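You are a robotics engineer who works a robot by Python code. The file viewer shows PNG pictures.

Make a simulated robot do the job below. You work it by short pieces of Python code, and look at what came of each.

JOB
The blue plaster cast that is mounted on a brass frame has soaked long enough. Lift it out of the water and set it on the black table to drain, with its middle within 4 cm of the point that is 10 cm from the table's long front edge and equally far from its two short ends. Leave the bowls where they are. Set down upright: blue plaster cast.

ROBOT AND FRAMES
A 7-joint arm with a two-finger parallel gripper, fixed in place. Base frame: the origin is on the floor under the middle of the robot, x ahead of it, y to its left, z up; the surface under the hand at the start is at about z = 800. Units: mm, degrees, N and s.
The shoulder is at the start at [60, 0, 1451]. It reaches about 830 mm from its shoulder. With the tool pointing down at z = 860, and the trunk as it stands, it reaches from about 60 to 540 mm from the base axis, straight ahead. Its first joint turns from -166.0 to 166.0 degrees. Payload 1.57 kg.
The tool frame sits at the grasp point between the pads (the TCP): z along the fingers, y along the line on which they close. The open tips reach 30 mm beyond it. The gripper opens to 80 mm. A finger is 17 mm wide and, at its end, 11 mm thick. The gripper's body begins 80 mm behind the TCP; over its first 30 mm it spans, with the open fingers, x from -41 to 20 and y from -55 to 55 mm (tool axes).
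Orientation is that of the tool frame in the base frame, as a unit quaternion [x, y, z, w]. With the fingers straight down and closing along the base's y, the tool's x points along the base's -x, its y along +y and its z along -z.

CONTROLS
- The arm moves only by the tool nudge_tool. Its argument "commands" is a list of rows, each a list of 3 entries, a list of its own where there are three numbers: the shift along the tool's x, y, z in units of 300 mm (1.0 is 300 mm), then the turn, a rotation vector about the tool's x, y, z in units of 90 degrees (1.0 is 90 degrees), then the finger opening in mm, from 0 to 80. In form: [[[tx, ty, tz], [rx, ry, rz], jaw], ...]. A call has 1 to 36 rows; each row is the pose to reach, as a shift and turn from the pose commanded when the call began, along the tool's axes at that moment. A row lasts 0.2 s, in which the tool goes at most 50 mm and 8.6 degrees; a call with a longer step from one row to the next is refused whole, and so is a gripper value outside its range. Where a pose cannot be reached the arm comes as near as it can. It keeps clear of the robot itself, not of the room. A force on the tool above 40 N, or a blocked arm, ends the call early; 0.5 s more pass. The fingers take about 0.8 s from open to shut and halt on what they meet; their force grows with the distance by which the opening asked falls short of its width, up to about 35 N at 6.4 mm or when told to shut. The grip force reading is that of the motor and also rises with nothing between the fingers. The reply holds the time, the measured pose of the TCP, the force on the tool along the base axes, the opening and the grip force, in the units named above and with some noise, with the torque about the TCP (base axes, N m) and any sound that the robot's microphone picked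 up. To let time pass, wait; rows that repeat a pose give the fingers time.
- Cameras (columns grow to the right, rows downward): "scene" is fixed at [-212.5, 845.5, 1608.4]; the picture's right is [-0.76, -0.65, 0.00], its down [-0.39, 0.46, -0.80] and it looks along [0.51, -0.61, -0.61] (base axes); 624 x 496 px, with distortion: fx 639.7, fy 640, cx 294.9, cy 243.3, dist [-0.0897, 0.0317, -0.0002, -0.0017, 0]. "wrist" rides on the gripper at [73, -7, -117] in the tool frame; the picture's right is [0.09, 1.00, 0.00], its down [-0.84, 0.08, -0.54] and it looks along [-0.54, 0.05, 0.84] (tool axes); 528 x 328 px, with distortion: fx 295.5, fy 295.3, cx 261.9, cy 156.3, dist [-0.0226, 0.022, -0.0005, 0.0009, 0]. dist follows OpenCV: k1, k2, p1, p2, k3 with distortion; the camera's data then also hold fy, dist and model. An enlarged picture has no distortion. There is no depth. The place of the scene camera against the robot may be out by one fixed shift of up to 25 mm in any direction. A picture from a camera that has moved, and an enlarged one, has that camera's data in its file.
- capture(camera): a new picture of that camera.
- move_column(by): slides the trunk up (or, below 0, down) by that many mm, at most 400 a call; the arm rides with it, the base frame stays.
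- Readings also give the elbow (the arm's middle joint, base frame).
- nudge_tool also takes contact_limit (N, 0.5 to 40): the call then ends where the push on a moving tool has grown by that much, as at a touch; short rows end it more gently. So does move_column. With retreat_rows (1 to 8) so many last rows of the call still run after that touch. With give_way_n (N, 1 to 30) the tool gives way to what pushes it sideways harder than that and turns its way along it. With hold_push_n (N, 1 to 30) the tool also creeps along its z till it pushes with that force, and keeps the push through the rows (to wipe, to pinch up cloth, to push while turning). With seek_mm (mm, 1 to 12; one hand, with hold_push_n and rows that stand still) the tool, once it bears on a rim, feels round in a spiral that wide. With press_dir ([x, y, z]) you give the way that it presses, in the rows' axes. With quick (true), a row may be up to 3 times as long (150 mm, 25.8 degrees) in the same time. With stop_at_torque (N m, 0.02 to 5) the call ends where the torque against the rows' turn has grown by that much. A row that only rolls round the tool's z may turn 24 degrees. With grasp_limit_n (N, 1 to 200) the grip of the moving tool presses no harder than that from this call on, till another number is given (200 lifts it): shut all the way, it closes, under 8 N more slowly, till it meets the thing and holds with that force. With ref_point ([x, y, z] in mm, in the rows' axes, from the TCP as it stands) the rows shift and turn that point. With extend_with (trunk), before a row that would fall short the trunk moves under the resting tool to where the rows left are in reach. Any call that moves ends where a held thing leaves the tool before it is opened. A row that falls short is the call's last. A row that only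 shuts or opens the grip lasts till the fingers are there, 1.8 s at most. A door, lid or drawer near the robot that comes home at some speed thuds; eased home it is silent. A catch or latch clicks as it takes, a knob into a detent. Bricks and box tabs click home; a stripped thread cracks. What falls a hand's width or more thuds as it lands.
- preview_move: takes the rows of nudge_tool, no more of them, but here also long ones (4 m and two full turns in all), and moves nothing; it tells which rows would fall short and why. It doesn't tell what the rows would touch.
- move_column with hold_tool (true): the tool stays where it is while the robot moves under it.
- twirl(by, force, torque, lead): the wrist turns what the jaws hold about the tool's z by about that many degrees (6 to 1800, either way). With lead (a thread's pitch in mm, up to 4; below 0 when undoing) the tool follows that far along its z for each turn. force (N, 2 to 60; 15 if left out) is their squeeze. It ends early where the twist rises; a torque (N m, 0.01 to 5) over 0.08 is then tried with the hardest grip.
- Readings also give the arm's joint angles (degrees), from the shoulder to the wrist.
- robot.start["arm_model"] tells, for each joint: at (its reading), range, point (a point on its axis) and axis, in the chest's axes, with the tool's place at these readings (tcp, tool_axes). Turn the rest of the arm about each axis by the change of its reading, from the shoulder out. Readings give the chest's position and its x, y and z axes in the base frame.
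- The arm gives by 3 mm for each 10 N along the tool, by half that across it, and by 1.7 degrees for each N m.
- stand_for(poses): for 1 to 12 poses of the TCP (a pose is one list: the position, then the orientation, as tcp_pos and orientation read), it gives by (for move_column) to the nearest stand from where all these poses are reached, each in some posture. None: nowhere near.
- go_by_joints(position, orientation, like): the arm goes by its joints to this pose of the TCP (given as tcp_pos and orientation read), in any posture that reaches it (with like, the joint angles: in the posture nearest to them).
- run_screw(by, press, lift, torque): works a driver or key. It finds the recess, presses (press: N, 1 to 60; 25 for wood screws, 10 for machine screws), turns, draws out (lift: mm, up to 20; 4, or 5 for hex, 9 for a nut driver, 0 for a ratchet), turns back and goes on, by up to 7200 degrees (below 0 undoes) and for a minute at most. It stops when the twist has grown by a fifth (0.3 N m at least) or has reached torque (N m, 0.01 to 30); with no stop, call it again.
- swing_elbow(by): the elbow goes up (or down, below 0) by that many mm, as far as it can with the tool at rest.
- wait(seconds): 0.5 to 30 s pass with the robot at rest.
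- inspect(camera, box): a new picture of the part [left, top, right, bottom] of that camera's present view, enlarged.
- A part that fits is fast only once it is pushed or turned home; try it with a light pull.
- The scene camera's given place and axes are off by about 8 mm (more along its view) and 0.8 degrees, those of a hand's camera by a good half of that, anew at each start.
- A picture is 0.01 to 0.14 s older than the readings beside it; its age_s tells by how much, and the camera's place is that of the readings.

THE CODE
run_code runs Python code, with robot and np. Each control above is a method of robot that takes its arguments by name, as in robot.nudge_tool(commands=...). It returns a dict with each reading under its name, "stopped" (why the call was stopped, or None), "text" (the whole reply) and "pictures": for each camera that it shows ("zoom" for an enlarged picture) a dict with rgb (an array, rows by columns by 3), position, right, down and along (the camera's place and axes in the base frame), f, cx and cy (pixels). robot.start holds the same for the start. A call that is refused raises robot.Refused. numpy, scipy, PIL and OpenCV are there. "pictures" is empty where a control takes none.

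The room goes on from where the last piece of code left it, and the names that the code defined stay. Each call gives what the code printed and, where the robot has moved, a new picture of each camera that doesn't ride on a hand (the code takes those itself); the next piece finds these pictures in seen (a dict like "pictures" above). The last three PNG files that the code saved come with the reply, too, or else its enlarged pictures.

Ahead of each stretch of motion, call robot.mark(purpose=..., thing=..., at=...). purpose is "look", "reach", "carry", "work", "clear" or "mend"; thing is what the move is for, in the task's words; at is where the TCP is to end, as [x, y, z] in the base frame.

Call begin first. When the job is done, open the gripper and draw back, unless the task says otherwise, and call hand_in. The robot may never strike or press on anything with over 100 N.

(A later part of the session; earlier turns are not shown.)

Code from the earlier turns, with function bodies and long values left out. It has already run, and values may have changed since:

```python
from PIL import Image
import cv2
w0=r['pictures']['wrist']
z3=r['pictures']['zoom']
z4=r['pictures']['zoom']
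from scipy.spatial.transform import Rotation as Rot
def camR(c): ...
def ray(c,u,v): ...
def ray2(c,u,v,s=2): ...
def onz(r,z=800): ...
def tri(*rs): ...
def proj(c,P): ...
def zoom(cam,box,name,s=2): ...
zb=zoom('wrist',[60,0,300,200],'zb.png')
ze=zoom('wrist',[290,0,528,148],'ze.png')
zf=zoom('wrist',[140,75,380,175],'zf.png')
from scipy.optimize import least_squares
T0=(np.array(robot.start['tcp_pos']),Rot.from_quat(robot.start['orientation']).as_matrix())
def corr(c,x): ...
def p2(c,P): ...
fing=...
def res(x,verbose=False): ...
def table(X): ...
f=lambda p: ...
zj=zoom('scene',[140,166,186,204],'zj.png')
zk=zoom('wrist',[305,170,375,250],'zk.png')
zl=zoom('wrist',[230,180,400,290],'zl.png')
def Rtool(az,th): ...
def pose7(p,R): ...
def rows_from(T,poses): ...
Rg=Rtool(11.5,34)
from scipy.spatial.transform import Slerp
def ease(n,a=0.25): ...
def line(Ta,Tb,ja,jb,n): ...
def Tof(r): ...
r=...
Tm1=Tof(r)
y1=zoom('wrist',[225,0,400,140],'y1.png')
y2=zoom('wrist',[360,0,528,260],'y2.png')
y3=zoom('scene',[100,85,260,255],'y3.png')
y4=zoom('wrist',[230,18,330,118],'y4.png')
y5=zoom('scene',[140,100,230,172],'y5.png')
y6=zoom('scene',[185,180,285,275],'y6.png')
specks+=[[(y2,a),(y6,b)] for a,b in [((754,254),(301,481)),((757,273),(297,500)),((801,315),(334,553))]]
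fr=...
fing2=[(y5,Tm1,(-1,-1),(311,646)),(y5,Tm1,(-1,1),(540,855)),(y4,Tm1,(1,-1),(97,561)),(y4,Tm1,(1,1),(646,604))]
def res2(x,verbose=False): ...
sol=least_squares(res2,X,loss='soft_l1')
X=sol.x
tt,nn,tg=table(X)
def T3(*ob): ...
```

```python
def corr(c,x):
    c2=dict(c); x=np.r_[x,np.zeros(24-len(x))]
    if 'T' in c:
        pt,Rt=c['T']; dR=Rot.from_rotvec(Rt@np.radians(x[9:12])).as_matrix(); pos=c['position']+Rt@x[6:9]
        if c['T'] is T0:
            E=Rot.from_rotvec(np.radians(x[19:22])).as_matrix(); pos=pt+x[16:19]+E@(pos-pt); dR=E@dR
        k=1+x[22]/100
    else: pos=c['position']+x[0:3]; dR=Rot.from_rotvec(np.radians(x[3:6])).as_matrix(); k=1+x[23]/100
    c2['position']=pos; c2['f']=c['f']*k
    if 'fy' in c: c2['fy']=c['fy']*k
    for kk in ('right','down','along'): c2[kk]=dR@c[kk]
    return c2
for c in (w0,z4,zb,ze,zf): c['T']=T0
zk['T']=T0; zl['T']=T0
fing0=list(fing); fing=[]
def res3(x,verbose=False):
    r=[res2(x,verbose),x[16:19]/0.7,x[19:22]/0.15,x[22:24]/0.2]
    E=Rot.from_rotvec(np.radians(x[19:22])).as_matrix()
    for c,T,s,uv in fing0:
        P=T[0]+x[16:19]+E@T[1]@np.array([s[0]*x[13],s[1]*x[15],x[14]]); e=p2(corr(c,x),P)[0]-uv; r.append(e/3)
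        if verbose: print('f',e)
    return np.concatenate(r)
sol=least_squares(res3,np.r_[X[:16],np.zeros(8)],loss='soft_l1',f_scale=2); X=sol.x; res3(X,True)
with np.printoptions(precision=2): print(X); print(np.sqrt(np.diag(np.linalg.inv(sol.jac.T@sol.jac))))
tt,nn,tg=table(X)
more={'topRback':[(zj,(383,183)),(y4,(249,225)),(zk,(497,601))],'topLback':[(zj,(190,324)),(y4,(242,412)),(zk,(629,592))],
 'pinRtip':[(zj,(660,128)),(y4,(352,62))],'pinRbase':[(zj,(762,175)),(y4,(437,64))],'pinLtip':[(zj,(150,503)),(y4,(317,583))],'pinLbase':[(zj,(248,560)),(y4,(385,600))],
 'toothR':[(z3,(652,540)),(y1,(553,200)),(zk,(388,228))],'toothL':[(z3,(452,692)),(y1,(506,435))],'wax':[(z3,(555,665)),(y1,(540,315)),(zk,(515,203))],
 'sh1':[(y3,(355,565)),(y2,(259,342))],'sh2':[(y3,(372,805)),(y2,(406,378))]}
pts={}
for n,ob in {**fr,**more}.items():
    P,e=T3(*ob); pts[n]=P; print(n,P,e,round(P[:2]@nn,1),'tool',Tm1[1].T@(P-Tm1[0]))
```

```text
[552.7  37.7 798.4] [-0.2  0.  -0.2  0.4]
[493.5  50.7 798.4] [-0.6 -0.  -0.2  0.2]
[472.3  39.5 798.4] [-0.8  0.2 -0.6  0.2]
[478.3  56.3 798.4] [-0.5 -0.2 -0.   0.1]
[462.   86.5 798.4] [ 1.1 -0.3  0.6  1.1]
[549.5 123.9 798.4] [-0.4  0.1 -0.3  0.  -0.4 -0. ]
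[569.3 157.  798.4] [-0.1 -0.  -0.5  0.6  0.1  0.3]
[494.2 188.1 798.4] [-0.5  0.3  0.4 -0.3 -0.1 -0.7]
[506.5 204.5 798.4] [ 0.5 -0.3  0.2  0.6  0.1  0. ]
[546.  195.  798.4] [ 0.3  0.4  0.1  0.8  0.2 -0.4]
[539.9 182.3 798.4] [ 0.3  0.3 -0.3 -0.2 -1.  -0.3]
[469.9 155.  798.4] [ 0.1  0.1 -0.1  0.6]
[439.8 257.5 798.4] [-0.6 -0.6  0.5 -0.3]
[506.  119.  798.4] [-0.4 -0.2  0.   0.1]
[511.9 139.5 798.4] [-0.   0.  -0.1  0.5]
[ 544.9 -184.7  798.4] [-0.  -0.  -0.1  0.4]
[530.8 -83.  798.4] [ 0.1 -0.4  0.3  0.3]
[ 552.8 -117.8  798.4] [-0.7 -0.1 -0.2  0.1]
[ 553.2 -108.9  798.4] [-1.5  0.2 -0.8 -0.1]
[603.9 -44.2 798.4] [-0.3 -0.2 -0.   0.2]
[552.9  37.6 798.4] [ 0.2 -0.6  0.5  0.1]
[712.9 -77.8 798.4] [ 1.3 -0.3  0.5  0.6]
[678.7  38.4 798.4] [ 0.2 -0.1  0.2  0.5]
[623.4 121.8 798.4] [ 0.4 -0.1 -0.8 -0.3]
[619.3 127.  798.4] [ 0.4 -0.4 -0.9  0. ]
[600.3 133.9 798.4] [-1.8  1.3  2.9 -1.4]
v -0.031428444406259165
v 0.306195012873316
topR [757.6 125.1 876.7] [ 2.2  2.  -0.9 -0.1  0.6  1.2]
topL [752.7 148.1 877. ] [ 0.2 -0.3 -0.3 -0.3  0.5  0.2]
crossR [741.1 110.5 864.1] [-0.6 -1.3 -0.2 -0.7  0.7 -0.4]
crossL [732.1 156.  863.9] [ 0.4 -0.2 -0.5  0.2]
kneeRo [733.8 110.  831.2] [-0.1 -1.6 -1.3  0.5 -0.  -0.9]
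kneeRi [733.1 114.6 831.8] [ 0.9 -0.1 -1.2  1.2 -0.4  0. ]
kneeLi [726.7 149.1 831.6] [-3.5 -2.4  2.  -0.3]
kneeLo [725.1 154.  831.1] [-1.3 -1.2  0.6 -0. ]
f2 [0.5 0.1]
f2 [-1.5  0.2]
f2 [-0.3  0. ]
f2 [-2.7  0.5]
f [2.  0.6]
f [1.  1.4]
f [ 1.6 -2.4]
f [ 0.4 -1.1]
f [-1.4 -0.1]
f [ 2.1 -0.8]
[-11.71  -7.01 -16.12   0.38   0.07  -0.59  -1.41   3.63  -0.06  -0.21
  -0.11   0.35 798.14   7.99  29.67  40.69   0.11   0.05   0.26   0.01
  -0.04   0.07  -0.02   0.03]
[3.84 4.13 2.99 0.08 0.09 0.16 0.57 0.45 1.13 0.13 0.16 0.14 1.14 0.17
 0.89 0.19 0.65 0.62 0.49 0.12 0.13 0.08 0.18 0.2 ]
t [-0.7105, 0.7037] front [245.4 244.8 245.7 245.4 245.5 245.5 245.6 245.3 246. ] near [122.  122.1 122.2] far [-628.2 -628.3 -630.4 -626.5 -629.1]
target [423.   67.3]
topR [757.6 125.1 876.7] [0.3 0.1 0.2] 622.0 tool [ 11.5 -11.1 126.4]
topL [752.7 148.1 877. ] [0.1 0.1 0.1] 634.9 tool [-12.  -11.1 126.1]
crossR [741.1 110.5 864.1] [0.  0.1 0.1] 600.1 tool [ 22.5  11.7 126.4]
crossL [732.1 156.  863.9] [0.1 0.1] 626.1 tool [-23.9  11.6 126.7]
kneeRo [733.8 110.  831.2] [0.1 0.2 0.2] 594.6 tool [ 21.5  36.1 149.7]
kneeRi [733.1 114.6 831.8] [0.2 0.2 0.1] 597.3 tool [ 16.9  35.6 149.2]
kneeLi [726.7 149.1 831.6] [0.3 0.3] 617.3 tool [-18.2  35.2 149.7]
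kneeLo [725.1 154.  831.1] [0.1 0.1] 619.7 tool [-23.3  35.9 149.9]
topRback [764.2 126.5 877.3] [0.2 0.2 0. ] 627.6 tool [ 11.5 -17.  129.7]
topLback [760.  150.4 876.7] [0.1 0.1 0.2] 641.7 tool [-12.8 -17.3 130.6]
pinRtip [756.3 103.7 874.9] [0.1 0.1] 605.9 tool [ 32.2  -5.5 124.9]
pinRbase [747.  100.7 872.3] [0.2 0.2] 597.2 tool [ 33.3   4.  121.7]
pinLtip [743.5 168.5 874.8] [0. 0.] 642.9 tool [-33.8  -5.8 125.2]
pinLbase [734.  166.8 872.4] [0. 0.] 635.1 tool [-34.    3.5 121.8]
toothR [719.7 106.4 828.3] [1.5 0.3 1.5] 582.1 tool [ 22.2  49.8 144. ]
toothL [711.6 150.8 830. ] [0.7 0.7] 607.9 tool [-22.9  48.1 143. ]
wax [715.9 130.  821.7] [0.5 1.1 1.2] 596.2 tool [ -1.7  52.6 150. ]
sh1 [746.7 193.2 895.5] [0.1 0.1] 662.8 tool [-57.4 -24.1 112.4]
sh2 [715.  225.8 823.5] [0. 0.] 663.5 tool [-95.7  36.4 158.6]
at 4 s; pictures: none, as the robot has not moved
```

```python
Pg=Tm1[0]+Tm1[1]@np.array([-0.4,-1.6,109.5]); print(Pg)
robot.mark(purpose='reach',thing='blue plaster cast on its brass frame',at=Pg.tolist())
r=robot.move_column(by=-270,hold_tool=True); print(r['text'])
Tm2=Tof(r)
y7=zoom('wrist',[230,18,330,118],'y7.png'); y7['T']=Tm2
def overlay(c,P,name):
    im=np.array(Image.fromarray(c['rgb']).resize((c['rgb'].shape[1]*2,c['rgb'].shape[0]*2),Image.LANCZOS))
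    for u,v in p2(corr(c,X),np.array(P)): cv2.circle(im,(int(round(u)),int(round(v))),4,(0,255,0),1)
    Image.fromarray(im).save(name)
overlay(y7,list(pts.values()),'y7.png')
print(robot.preview_move(commands=rows_from(Tm2,line(Tm2,(Pg,Rg),44,44,10)))['text'])
```

```text
[738.2 133.3 885.5]
clock: 8.3
tcp_pos: [677.3, 120.2, 975.8]
orientation: [0.741, -0.606, 0.184, -0.225]
contact_force: [-0.2, 0.2, 0.6]
ft_torque: [0.0, -0.02, -0.02]
grip_width: 43.9
gripper_force: 0.0
joint angles: [11.2, 54.9, -36.7, 78.2, 23.6, -89.5, -72.4]
elbow: [318.3, -31.0, 1027.3]
trunk travel left (down, up): [-556.0, 434.0]
chest position: [0.2, 0.0, 1181.2]
chest axes: [[1.0, 0.0, 0.0], [0.0, 1.0, 0.0], [0.0, 0.0, 1.0]]
every row is in reach
at 8 s; pictures: scene, y7.png
```

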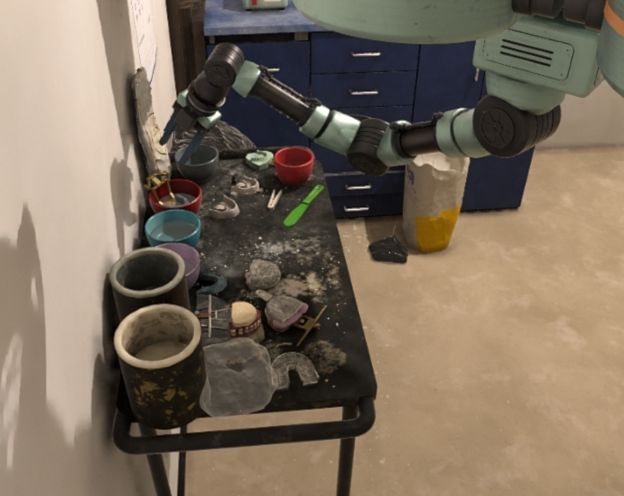

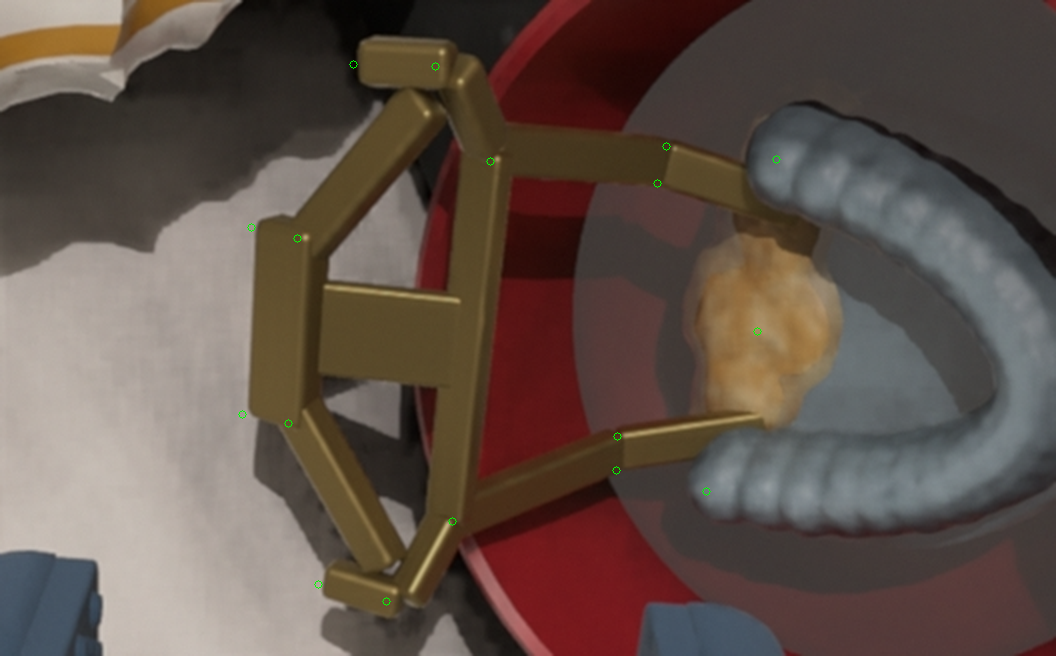

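```python
d=np.array([-0.4,-0.8,109.5]); Pg=Tm2[0]+Tm2[1]@d
robot.mark(purpose='reach',thing='blue plaster cast on its brass frame',at=Pg.tolist())
r=robot.nudge_tool(commands=[[(d*s/300).tolist(),[0,0,0],44] for s in ease(11,0.4)]); print(r['text'])
Tm3=Tof(r)
y8=zoom('wrist',[170,50,430,215],'y8.png'); y8['T']=Tm3
overlay(y8,list(pts.values()),'y8.png')
y9=zoom('scene',[130,145,220,220],'y9.png')
for n in ('topRback','topLback','crossR','crossL'): print(n,Tm3[1].T@(pts[n]-Tm3[0]))
```

```text
clock: 10.8
tcp_pos: [737.6, 132.8, 887.9]
orientation: [0.74, -0.606, 0.184, -0.225]
contact_force: [-0.2, -0.4, -1.3]
ft_torque: [0.02, -0.03, 0.0]
grip_width: 43.9
gripper_force: 0.0
joint angles: [2.6, 59.8, -36.1, 46.4, 24.1, -66.0, -77.4]
elbow: [329.6, 4.4, 1051.9]
joints allow a turn about the tool's z of: [270.0, -100.0]
trunk travel left (down, up): [-556.0, 434.0]
chest position: [0.2, 0.0, 1181.7]
chest axes: [[1.0, 0.0, 0.0], [0.0, 1.0, 0.0], [0.0, 0.0, 1.0]]
topRback [ 11.5 -14.7  22.6]
topLback [-12.8 -14.9  23.4]
crossR [22.5 14.  19.3]
crossL [-23.8  14.   19.5]
at 11 s; pictures: scene, y8.png, y9.png
```

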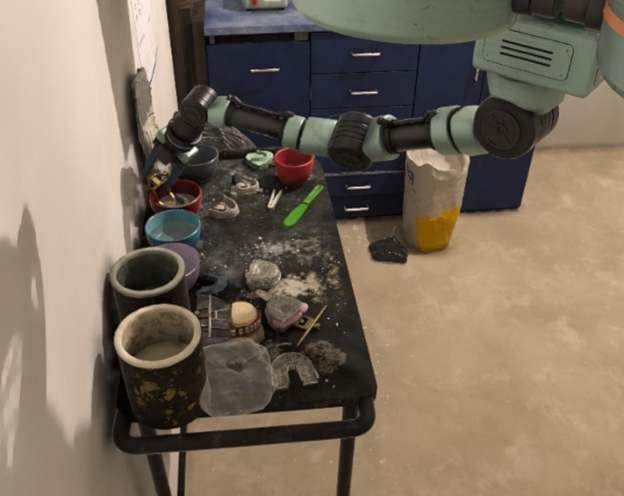

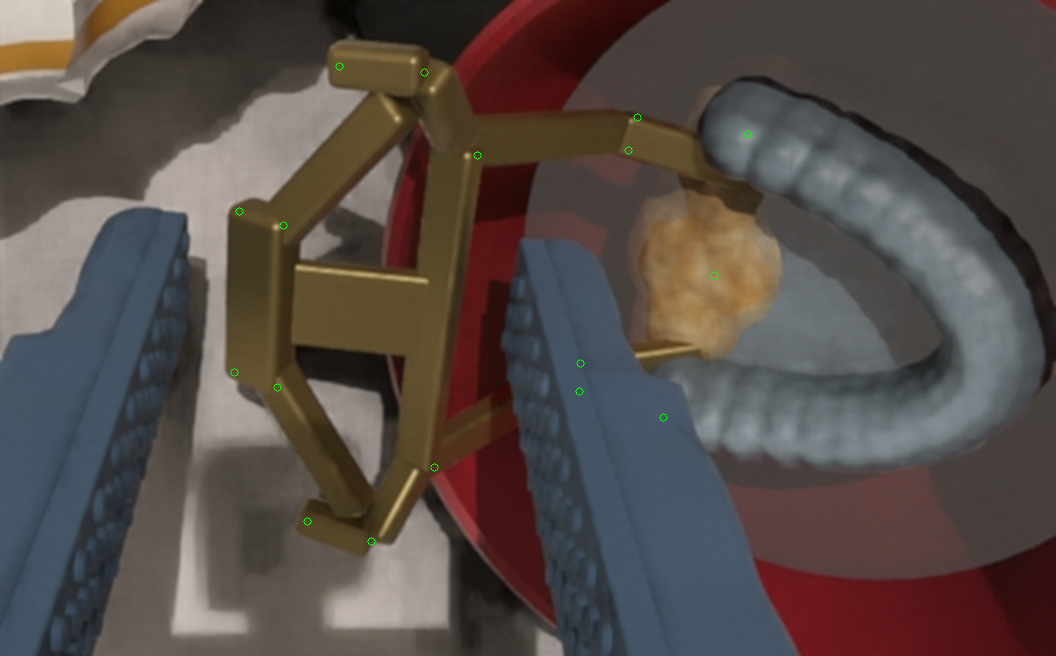

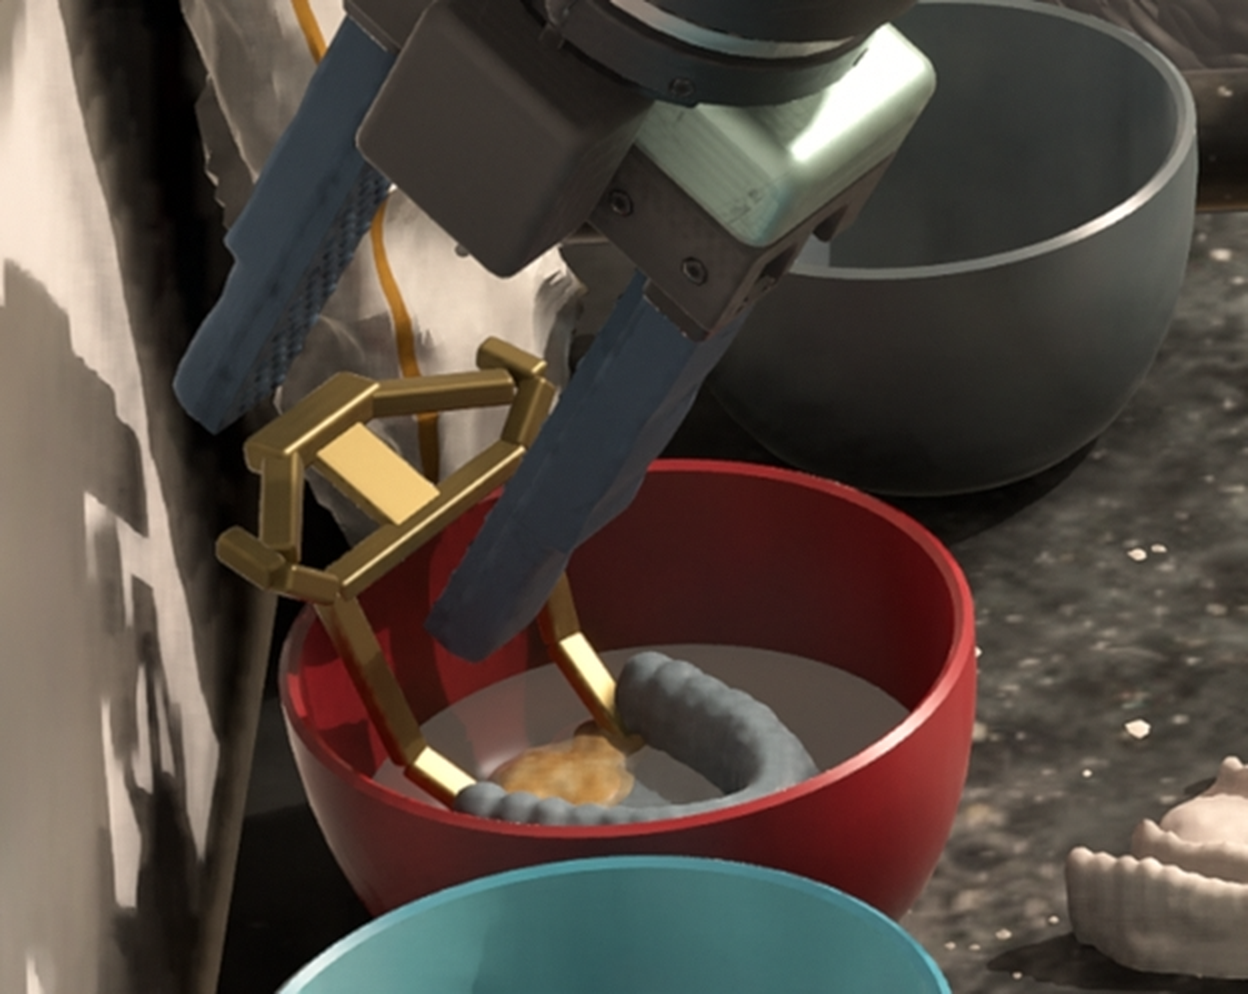

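```python
robot.mark(purpose='reach',thing='blue plaster cast on its brass frame',at=(Tm3[0]+2.5*Tm3[1][:,2]).tolist())
r=robot.nudge_tool(commands=[[[0,0,2.5/300],[0,0,0],40],[[0,0,2.5/300],[0,0,0],35],[[0,0,2.5/300],[0,0,0],0]],grasp_limit_n=25); print(r['text'])
Tm4=Tof(r)
y10=zoom('wrist',[170,50,430,215],'y10.png'); y10['T']=Tm4
overlay(y10,list(pts.values()),'y10.png')
y11=zoom('scene',[130,145,220,220],'y11.png')
```

```text
clock: 11.8
tcp_pos: [739.0, 133.1, 885.4]
orientation: [0.741, -0.606, 0.184, -0.225]
contact_force: [0.4, -0.2, -0.2]
mean force: [0.47, 0.26, 0.61]
ft_torque: [0.01, -0.02, -0.03]
grip_width: 31.5
gripper_force: 22.9
joint angles: [2.3, 60.1, -36.0, 45.3, 24.2, -65.2, -77.7]
elbow: [330.6, 7.2, 1052.0]
joints allow a turn about the tool's z of: [270.0, -100.0]
trunk travel left (down, up): [-556.0, 434.0]
chest position: [0.2, 0.0, 1181.7]
chest axes: [[1.0, 0.0, 0.0], [0.0, 1.0, 0.0], [0.0, 0.0, 1.0]]
at 12 s; pictures: scene, y10.png, y11.png
```

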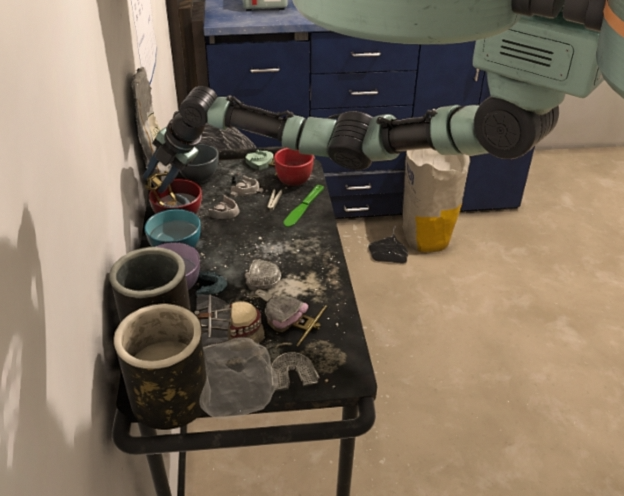

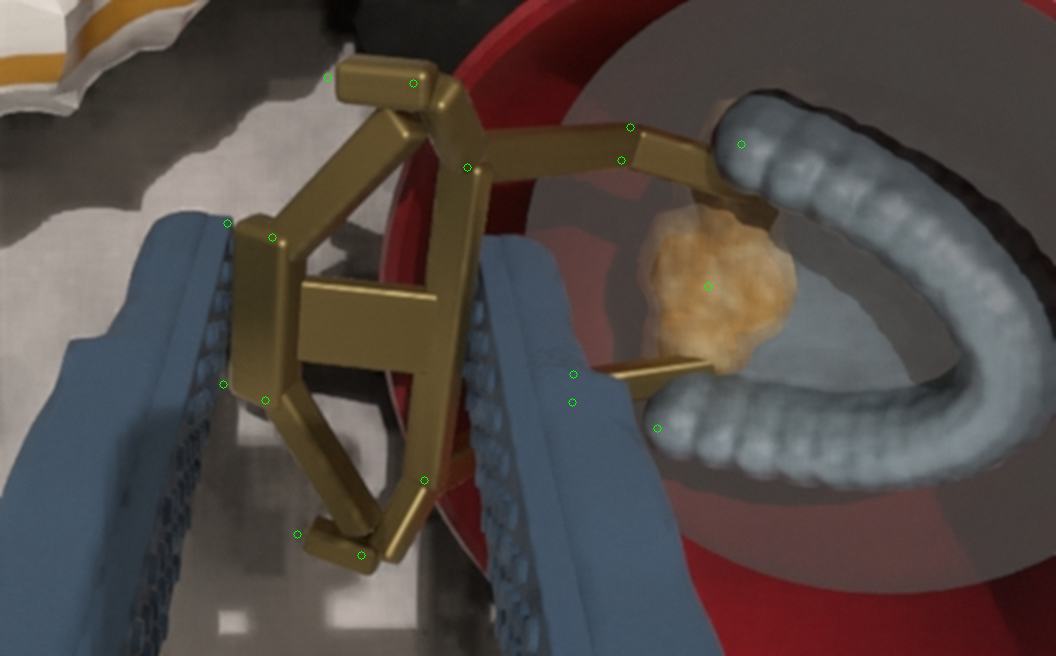

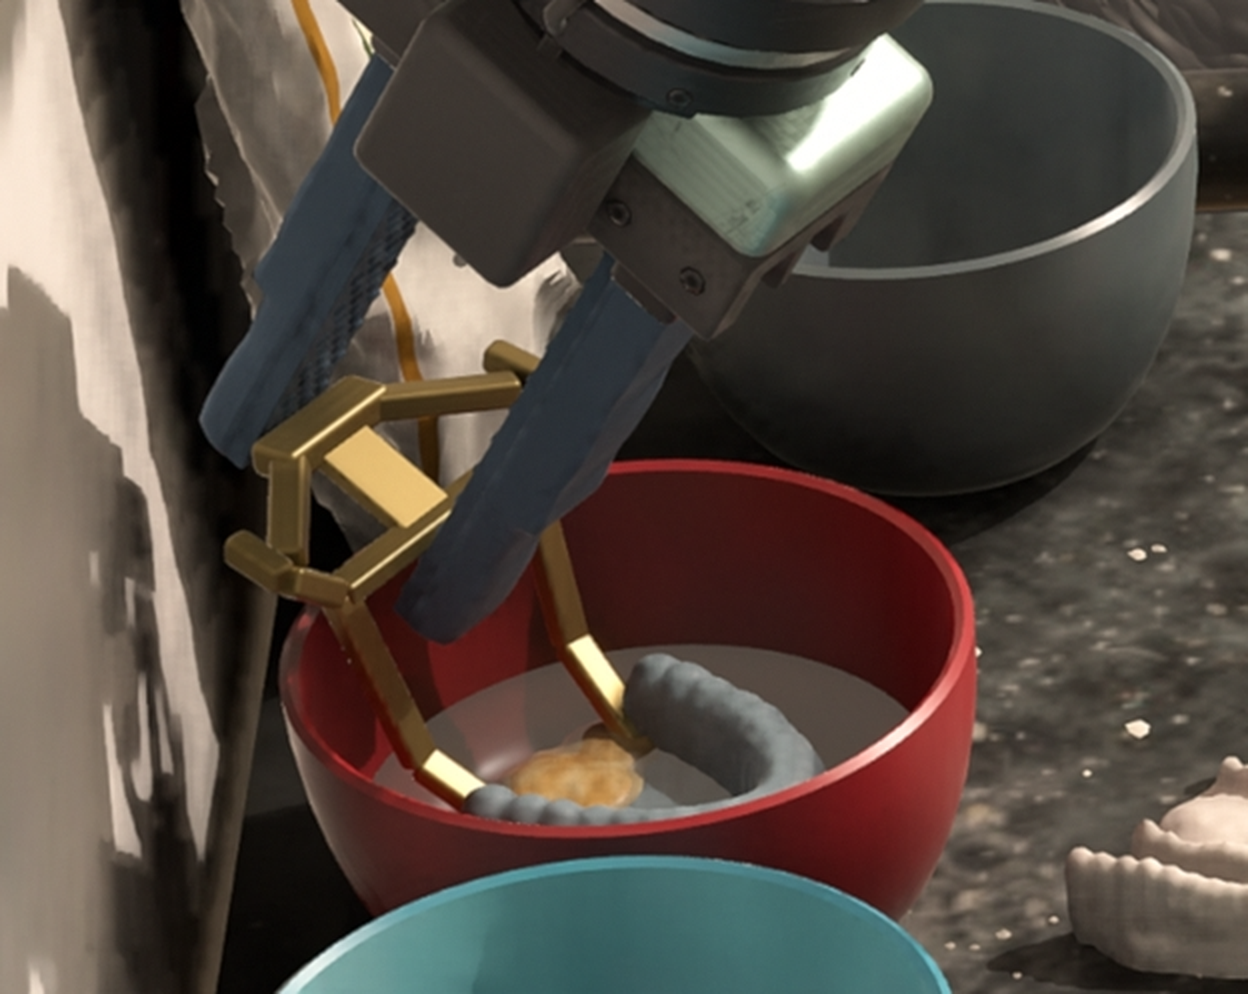

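```python
Tl=(Tm4[0]+np.array([-6,-1,85.]),Tm4[1])
robot.mark(purpose='carry',thing='blue plaster cast',at=Tl[0].tolist())
r=robot.nudge_tool(commands=rows_from(Tm4,line(Tm4,Tl,0,0,10))); print(r['text'])
Tm5=Tof(r)
x1=zoom('wrist',[170,50,430,215],'x1.png'); x1['T']=Tm5
x2=zoom('scene',[130,125,210,189],'x2.png')
x3=zoom('scene',[120,120,240,230],'x3.png')
```

```text
clock: 13.8
tcp_pos: [732.9, 132.2, 960.1]
orientation: [0.74, -0.605, 0.186, -0.227]
contact_force: [-0.1, 0.1, 0.9]
ft_torque: [0.05, -0.01, 0.0]
grip_width: 26.9
gripper_force: 0.1
joint angles: [4.2, 63.4, -34.9, 54.8, 24.8, -76.8, -76.2]
elbow: [337.6, -4.1, 1068.1]
joints allow a turn about the tool's z of: [280.0, -110.0]
trunk travel left (down, up): [-556.0, 434.0]
chest position: [0.2, 0.0, 1181.7]
chest axes: [[1.0, 0.0, 0.0], [0.0, 1.0, 0.0], [0.0, 0.0, 1.0]]
stopped in row 9: the held thing left the tool; the commanded pose is now the measured one
at 14 s; pictures: scene, x1.png, x2.png, x3.png
```

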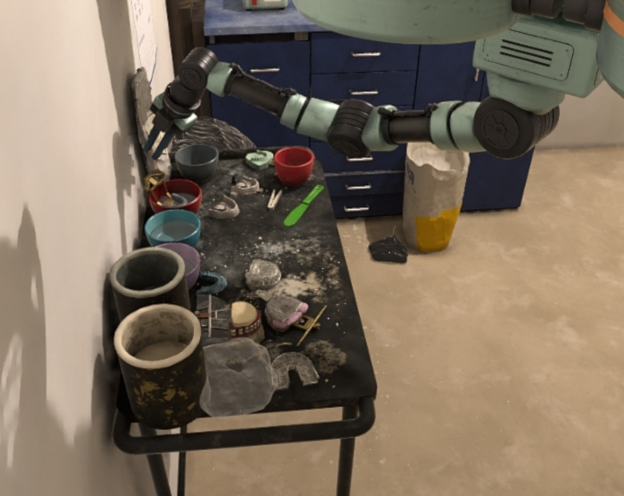

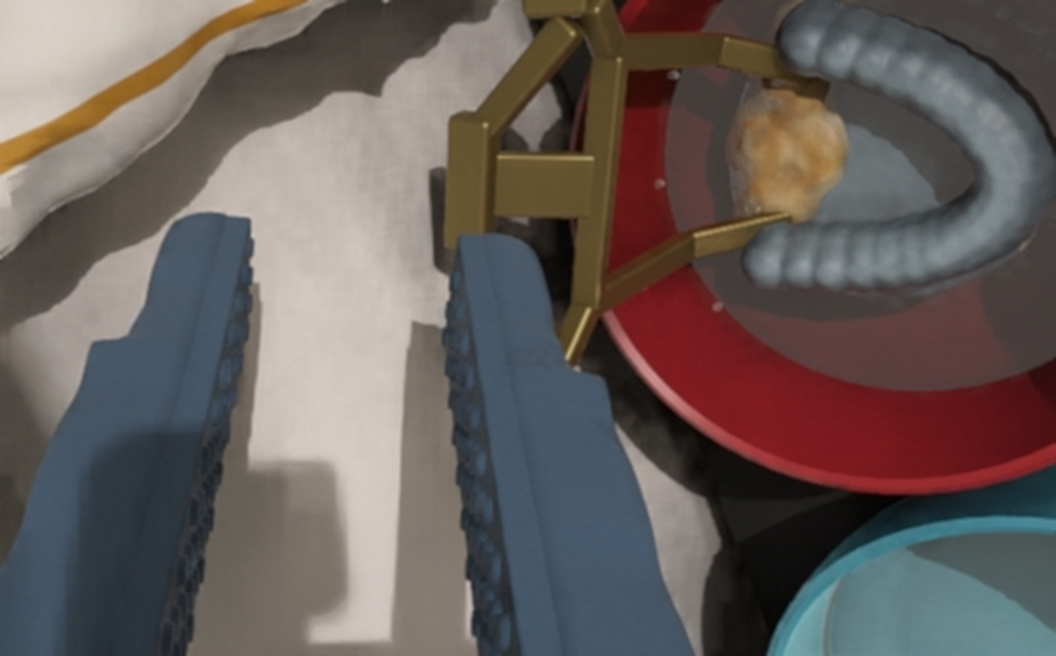

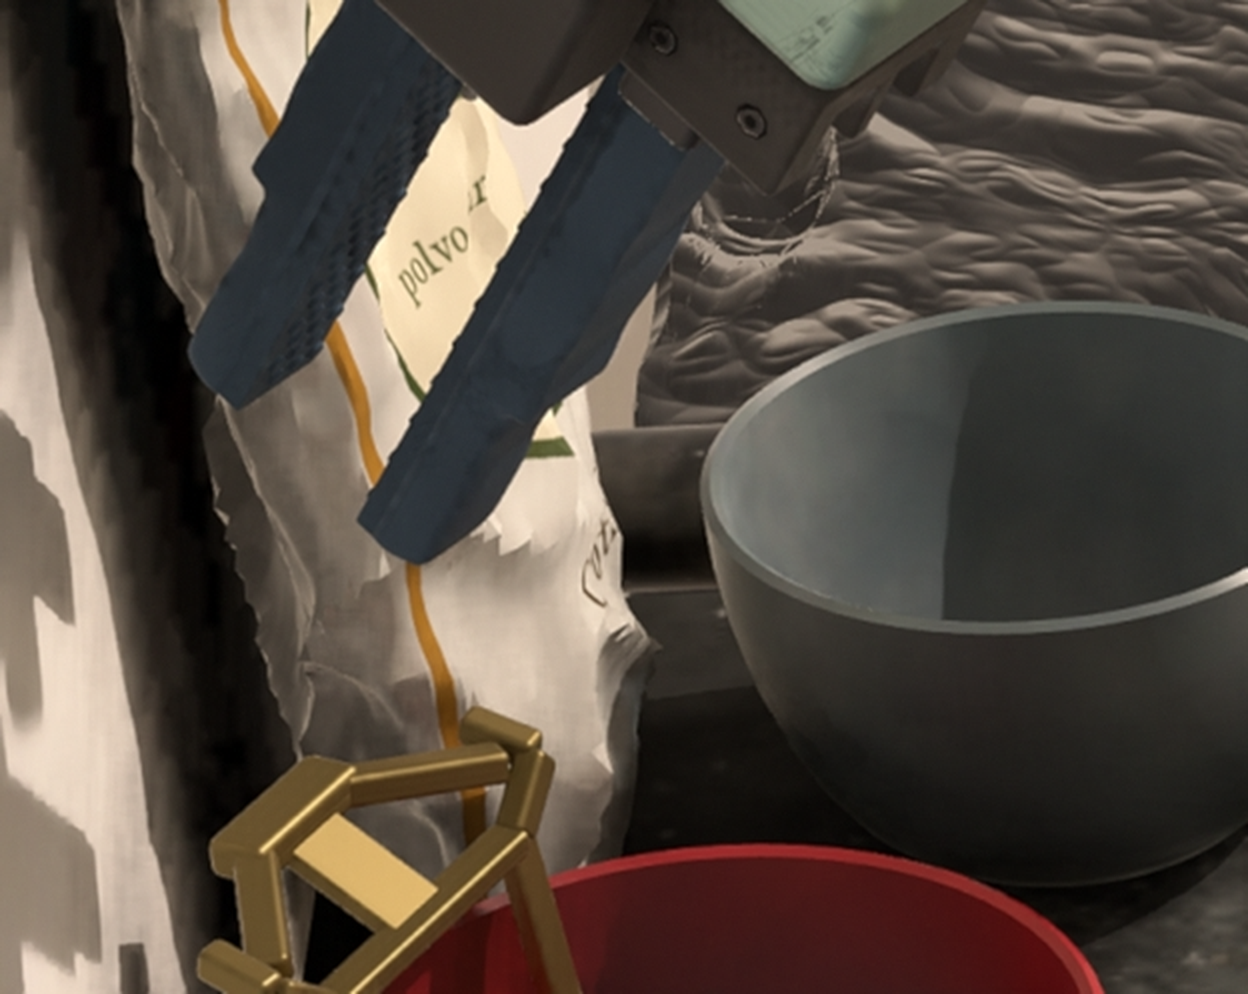

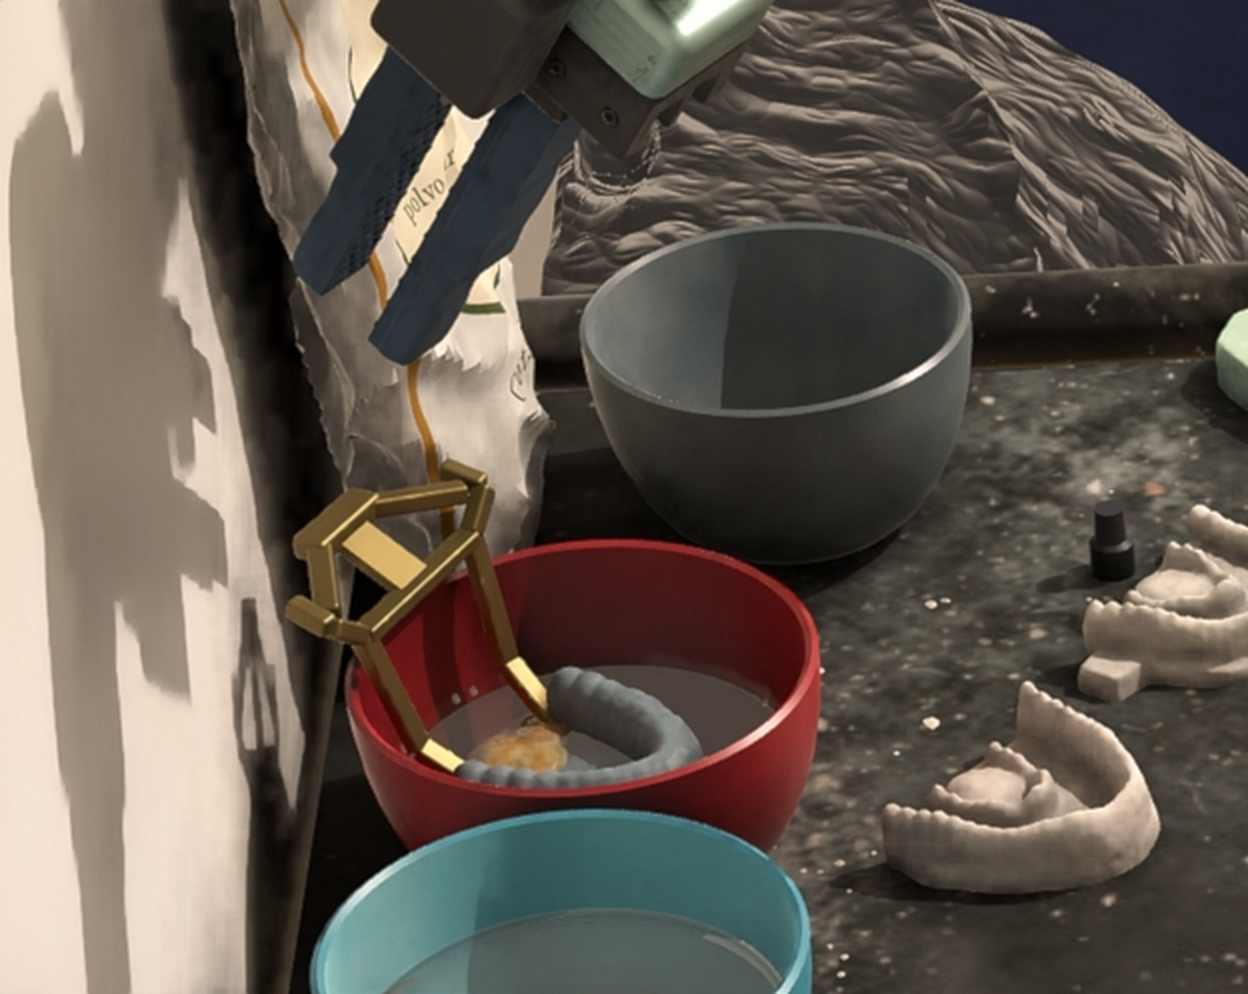

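```python
x4=zoom('wrist',[270,25,440,180],'x4.png'); x4['T']=Tm5
x5=zoom('scene',[140,166,186,204],'x5.png')
x6=zoom('scene',[135,160,215,224],'x6.png')
```

```text
at 14 s; pictures: x4.png, x5.png, x6.png
```

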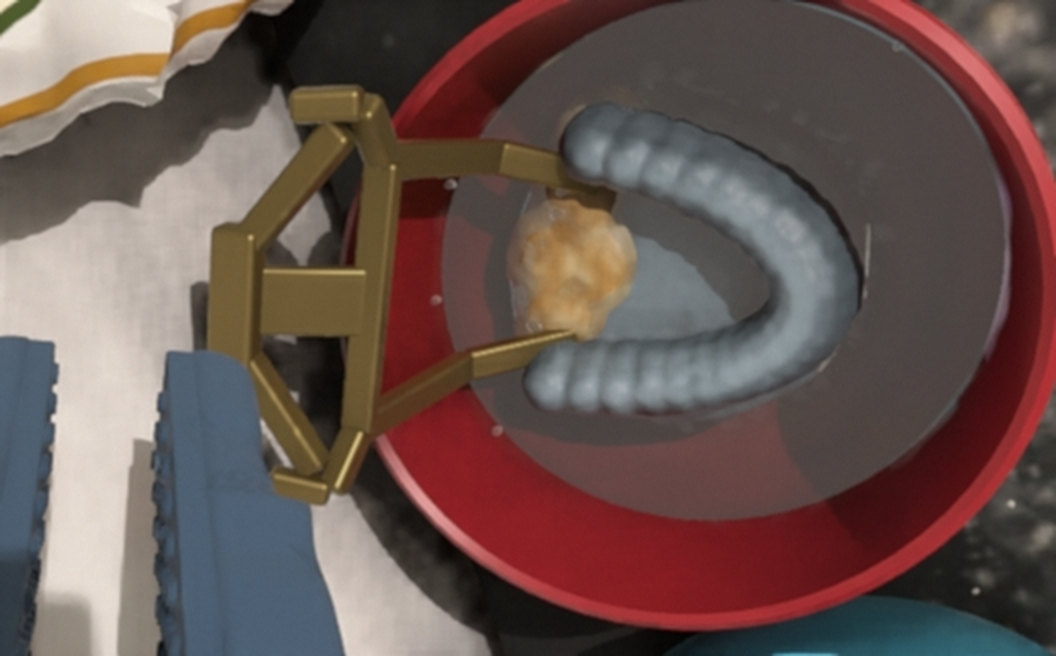

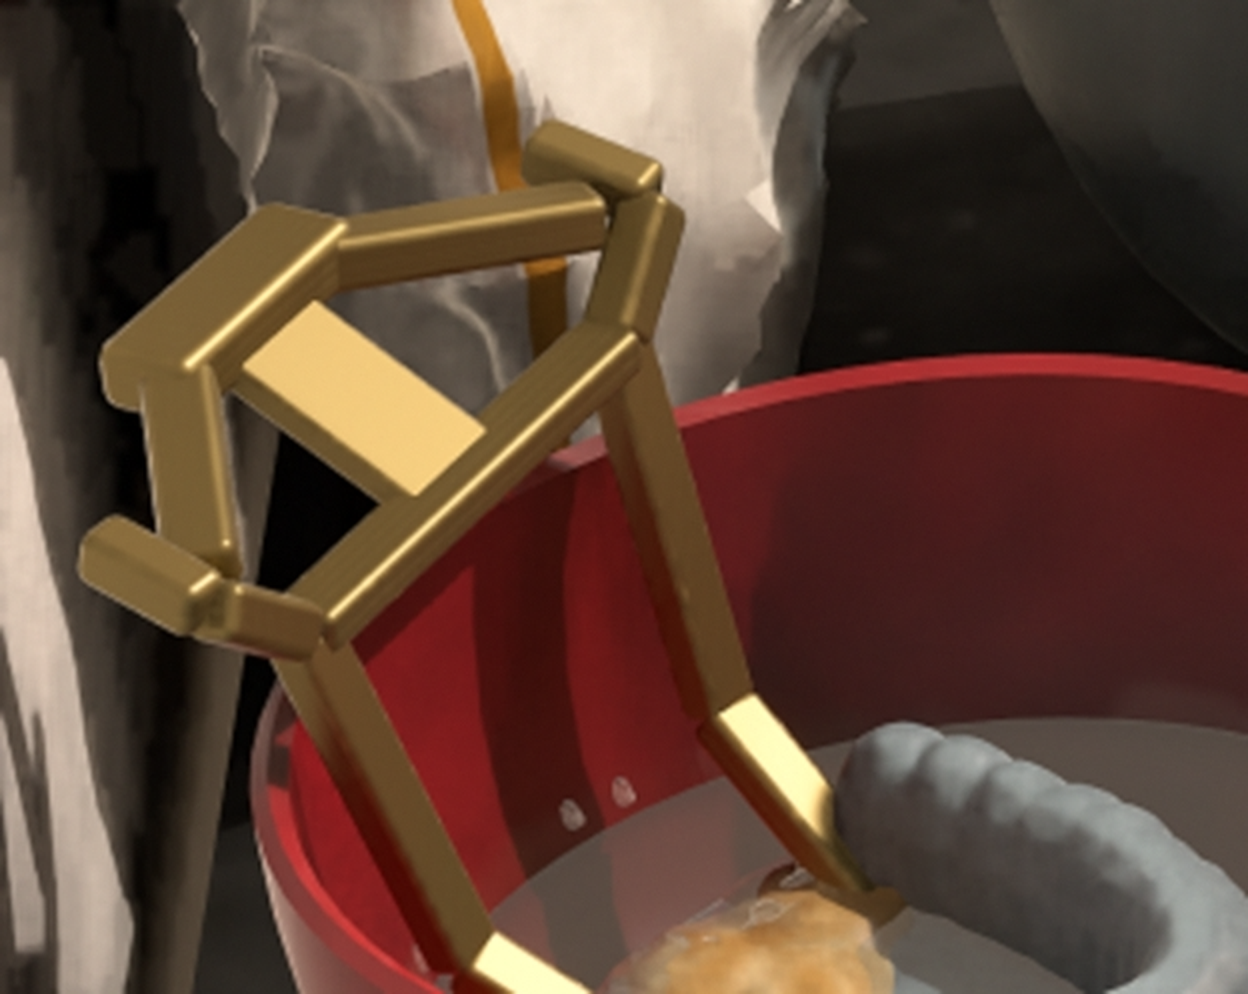

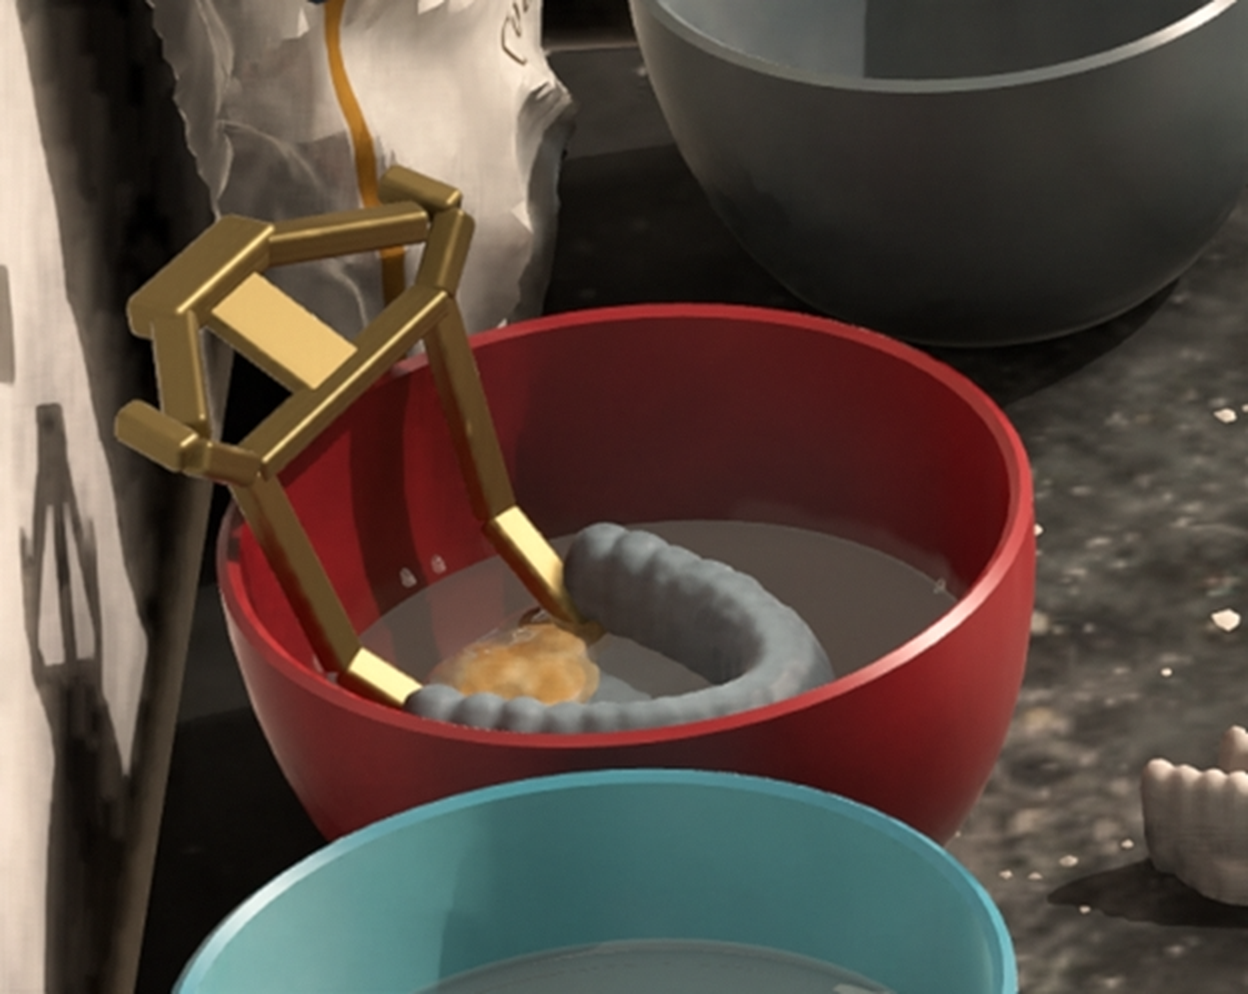

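```python
# object frame: origin at middle of cross bar's top front edge, u toward frame's back, v lateral, w up (as first seen)
O0=(pts['crossR']+pts['crossL'])/2; RO0=Rot.from_euler('z',11.2,degrees=True).as_matrix()
M={n:RO0.T@(P-O0) for n,P in pts.items() if not n.startswith('sh')}
for n in M: print(n,M[n])
def fitobj(obs,init):
    def f(p):
        R=Rot.from_euler('ZYX',p[3:],degrees=True).as_matrix()
        return np.concatenate([p2(corr(c,X),p[:3]+R@M[n])[0]-uv for c,n,uv in obs])
    s=least_squares(f,init,loss='soft_l1',f_scale=3); print('pose',s.x,'rms',np.sqrt(np.mean(s.fun**2)))
    return s.x[:3],Rot.from_euler('ZYX',s.x[3:],degrees=True).as_matrix()
obs=[(x5,'topR',(341,225)),(x5,'topL',(190,364)),(x5,'crossR',(636,340)),(x5,'crossL',(333,619)),(x5,'kneeRo',(752,695)),(x5,'kneeRi',(719,715)),(x5,'kneeLi',(497,933)),(x5,'kneeLo',(470,972)),
(x4,'topR',(249,237)),(x4,'crossR',(391,169)),(x4,'crossL',(368,430)),(x4,'kneeRo',(506,144)),(x4,'kneeRi',(501,174)),(x4,'kneeLi',(470,350)),(x4,'kneeLo',(473,378)),(x4,'topRback',(214,231))]
O1,RO1=fitobj(obs,np.r_[O0,11,0,0])
c3=corr(z3,X); c4=corr(z4,X); c5=corr(y1,X)
rim=[(c3,uv) for uv in [(219,560),(260,473),(560,313),(680,304),(850,325),(980,390),(1033,490),(1000,595),(850,690),(600,745),(400,725),(260,640)]]+[(c4,uv) for uv in [(312,310),(345,392),(430,447),(335,240),(400,170),(500,123)]]+[(c5,uv) for uv in [(585,6),(400,88),(292,290),(380,562),(750,622),(865,470)]]
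f=lambda p:[np.linalg.norm(onz(ray2(c,*uv),p[2])[:2]-p[:2])-p[3] for c,uv in rim]
s=least_squares(f,[700,130,860,60]); print('bowl',s.x,s.fun); bowl=s.x
wat=[(c3,uv) for uv in [(390,613),(470,563),(700,520),(850,540),(955,597)]]+[(c5,uv) for uv in [(403,310),(450,160),(640,56),(470,495),(650,567),(800,505)]]
f=lambda p:[np.linalg.norm(onz(ray2(c,*uv),p[2])[:2]-p[:2])-p[3] for c,uv in wat]
s=least_squares(f,[700,130,820,45]); print('water',s.x,s.fun); water=s.x
print('bowl centre in obj',RO1.T@(bowl[:3]-O1))
for uv in [(787,350),(745,350),(707,355)]: print(RO0.T@(onz(ray2(c5,*uv),water[2]+2)-O0))
for n in ('topLback','pinLtip'): print(n,(O1+RO1@M[n])[:2]@nn)
```

```text
topR [ 19.  -12.   12.8]
topL [18.6 11.5 13. ]
crossR [ -0.  -23.2   0.1]
crossL [ 0.  23.2 -0.1]
kneeRo [ -7.2 -22.2 -32.8]
kneeRi [ -7.1 -17.6 -32.2]
kneeLi [ -6.7  17.4 -32.4]
kneeLo [ -7.2  22.5 -32.9]
topRback [ 25.7 -12.   13.3]
topLback [26.2 12.3 12.7]
pinRtip [ 13.6 -32.8  10.9]
pinRbase [  3.8 -34.    8.3]
pinLtip [13.6 33.2 10.8]
pinLbase [ 4.  33.4  8.4]
toothR [-21.8 -23.  -35.7]
toothL [-21.2  22.  -34. ]
wax [-20.9   0.8 -42.3]
pose [740.1 138.4 864.   18.   -0.1   0.2] rms 3.891370697553245
bowl [700.2 125.7 851.1  55.2] [ 0.6 -0.8  0.9  0.2 -0.2 -0.5 -0.3  1.3  0.1  0.1  0.3 -0.6  0.4 -0.
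  0.9 -0.5 -0.6  0.   0.7 -1.2 -0.1 -0.3  0.3 -0.7]
water [700.9 125.9 819.8  47.2] [-0.5  0.5 -0.2 -0.   0.1 -0.2 -0.1  0.2  0.6 -0.4  0.1]
bowl centre in obj [-41.9   0.3 -12.9]
[-68.4  -5.3 -42.2]
[-61.1  -3.5 -42.2]
[-54.6  -1.  -42.2]
topLback 648.0300674236778
pinLtip 646.4344281349979
at 14 s; pictures: none, as the robot has not moved
```

```python
RO1=Rot.from_euler('z',18,degrees=True).as_matrix()
Rg2=Rtool(18,42); zt=12.5; ec=11.8
Pg2=O1+Rg2@np.array([1.0,-ec,zt-30])
C1=Pg2-55*Rg2[:,2]; C2=Pg2-45*Rg2[:,2]
def bez(ctrl,ss):
    from math import comb
    t=np.linspace(0,1,400); n=len(ctrl)-1
    B=sum(comb(n,i)*((1-t)**(n-i)*t**i)[:,None]*np.array(c) for i,c in enumerate(ctrl))
    L=np.r_[0,np.cumsum(np.linalg.norm(np.diff(B,axis=0),axis=1))]; L/=L[-1]
    return np.array([[np.interp(s,L,B[:,k]) for k in range(3)] for s in ss])
ss=ease(12,0.4); PP=bez([Tm5[0],C1,C2,Pg2],ss); sl=Slerp([0,1],Rot.from_matrix([Tm5[1],Rg2]))
path=[(p,sl(min(1,s/0.65)).as_matrix(),30+11*min(1,s/0.4)) for p,s in zip(PP,ss)]
for p,R,j in path:
    cs=[[-8.5,-j/2-11,30],[-8.5,-j/2-15,0],[-20,-55,-80],[-41,-22,-80]]
    ft=Rg2.T@(p+R@np.array([0,j/2,30])-O1); rt=Rg2.T@(p+R@np.array([0,-j/2,30])-O1)
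    print(p,round(j),'wall',np.array([663-(p+R@np.array(c))[:2]@nn for c in cs]),'front tip',ft,'rear tip',rt)
print('A,Atop,B',[Rg2.T@RO1@np.array(q) for q in ([-0.7,0,-4.3],[-0.7,0,0.6],[26.7,0,13.6])])
rows=rows_from(Tm5,path); print(robot.preview_move(commands=rows)['text'])
```

```text
[732.  132.  959.1] 30 wall [17.3 28.6 42.7 53.7] front tip [  4.1 -37.4 -49.5] rear tip [  6.8 -67.4 -45.5]
[729.5 131.4 956.2] 32 wall [18.9 30.4 45.7 56.9] front tip [  3.8 -33.2 -48.9] rear tip [  6.5 -64.4 -45.1]
[725.4 130.5 951.2] 34 wall [21.4 33.5 50.8 62.1] front tip [  3.3 -26.2 -47.8] rear tip [  5.8 -59.5 -44.2]
[720.1 129.3 943.9] 36 wall [24.7 37.4 57.6 69.1] front tip [  2.7 -16.5 -45.8] rear tip [  4.8 -52.6 -42.6]
[714.6 128.2 933.7] 40 wall [27.7 41.1 64.9 76.7] front tip [  1.9  -4.5 -41.4] rear tip [  3.5 -44.3 -39. ]
[713.3 128.3 921.4] 41 wall [27.8 42.1 68.7 80.7] front tip [  1.4   4.3 -32.5] rear tip [  2.2 -36.7 -31.2]
[717.9 130.  909.9] 41 wall [22.9 38.  67.3 79.4] front tip [  1.1   7.4 -20.1] rear tip [  1.1 -33.6 -20. ]
[724.5 132.2 900.6] 41 wall [16.6 31.8 61.3 73.4] front tip [ 1.   8.4 -8.4] rear tip [  1.  -32.6  -8.4]
[730.2 134.1 893.6] 41 wall [11.3 26.6 56.  68.2] front tip [1.  8.7 0.8] rear tip [  1.  -32.3   0.8]
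[734.3 135.4 888.8] 41 wall [ 7.5 22.7 52.1 64.3] front tip [1.  8.7 7.3] rear tip [  1.  -32.3   7.3]
[736.8 136.2 885.9] 41 wall [ 5.2 20.4 49.8 62. ] front tip [ 1.   8.7 11.2] rear tip [  1.  -32.3  11.2]
[737.6 136.5 884.9] 41 wall [ 4.4 19.6 49.  61.2] front tip [ 1.   8.7 12.5] rear tip [  1.  -32.3  12.5]
A,Atop,B [array([0. , 3.4, 2.7]), array([ 0. ,  0.1, -0.9]), array([ -0. , -28.9,   7.8])]
every row is in reach
at 14 s; pictures: scene
```

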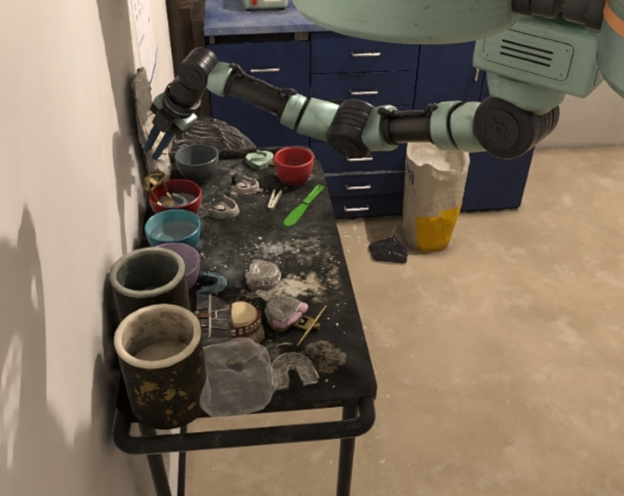

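```python
robot.mark(purpose='mend',thing='blue plaster cast on its brass frame',at=Pg2.tolist())
r=robot.nudge_tool(commands=rows); print(r['text'])
Tm6=Tof(r); print('tip centre',Rg2.T@(Tm6[0]+30*Tm6[1][:,2]-O1))
v1=zoom('wrist',[170,50,430,215],'v1.png'); v1['T']=Tm6
overlay(v1,[O1+RO1@m for m in M.values()],'v1.png')
v2=zoom('scene',[130,145,220,220],'v2.png')
```

```text
clock: 17.1
tcp_pos: [736.4, 137.3, 884.7]
orientation: [0.755, -0.55, 0.212, -0.289]
contact_force: [-0.3, -0.8, 0.0]
ft_torque: [-0.05, -0.02, 0.0]
grip_width: 40.0
gripper_force: 0.1
joint angles: [7.3, 52.6, -36.6, 57.0, 24.5, -60.0, -83.7]
elbow: [311.7, -13.7, 1018.0]
joints allow a turn about the tool's z of: [320.0, -110.0]
trunk travel left (down, up): [-556.0, 434.0]
chest position: [0.2, 0.0, 1181.7]
chest axes: [[1.0, 0.0, 0.0], [0.0, 1.0, 0.0], [0.0, 0.0, 1.0]]
tip centre [ -0. -11.  12.]
at 17 s; pictures: scene, v1.png, v2.png
```

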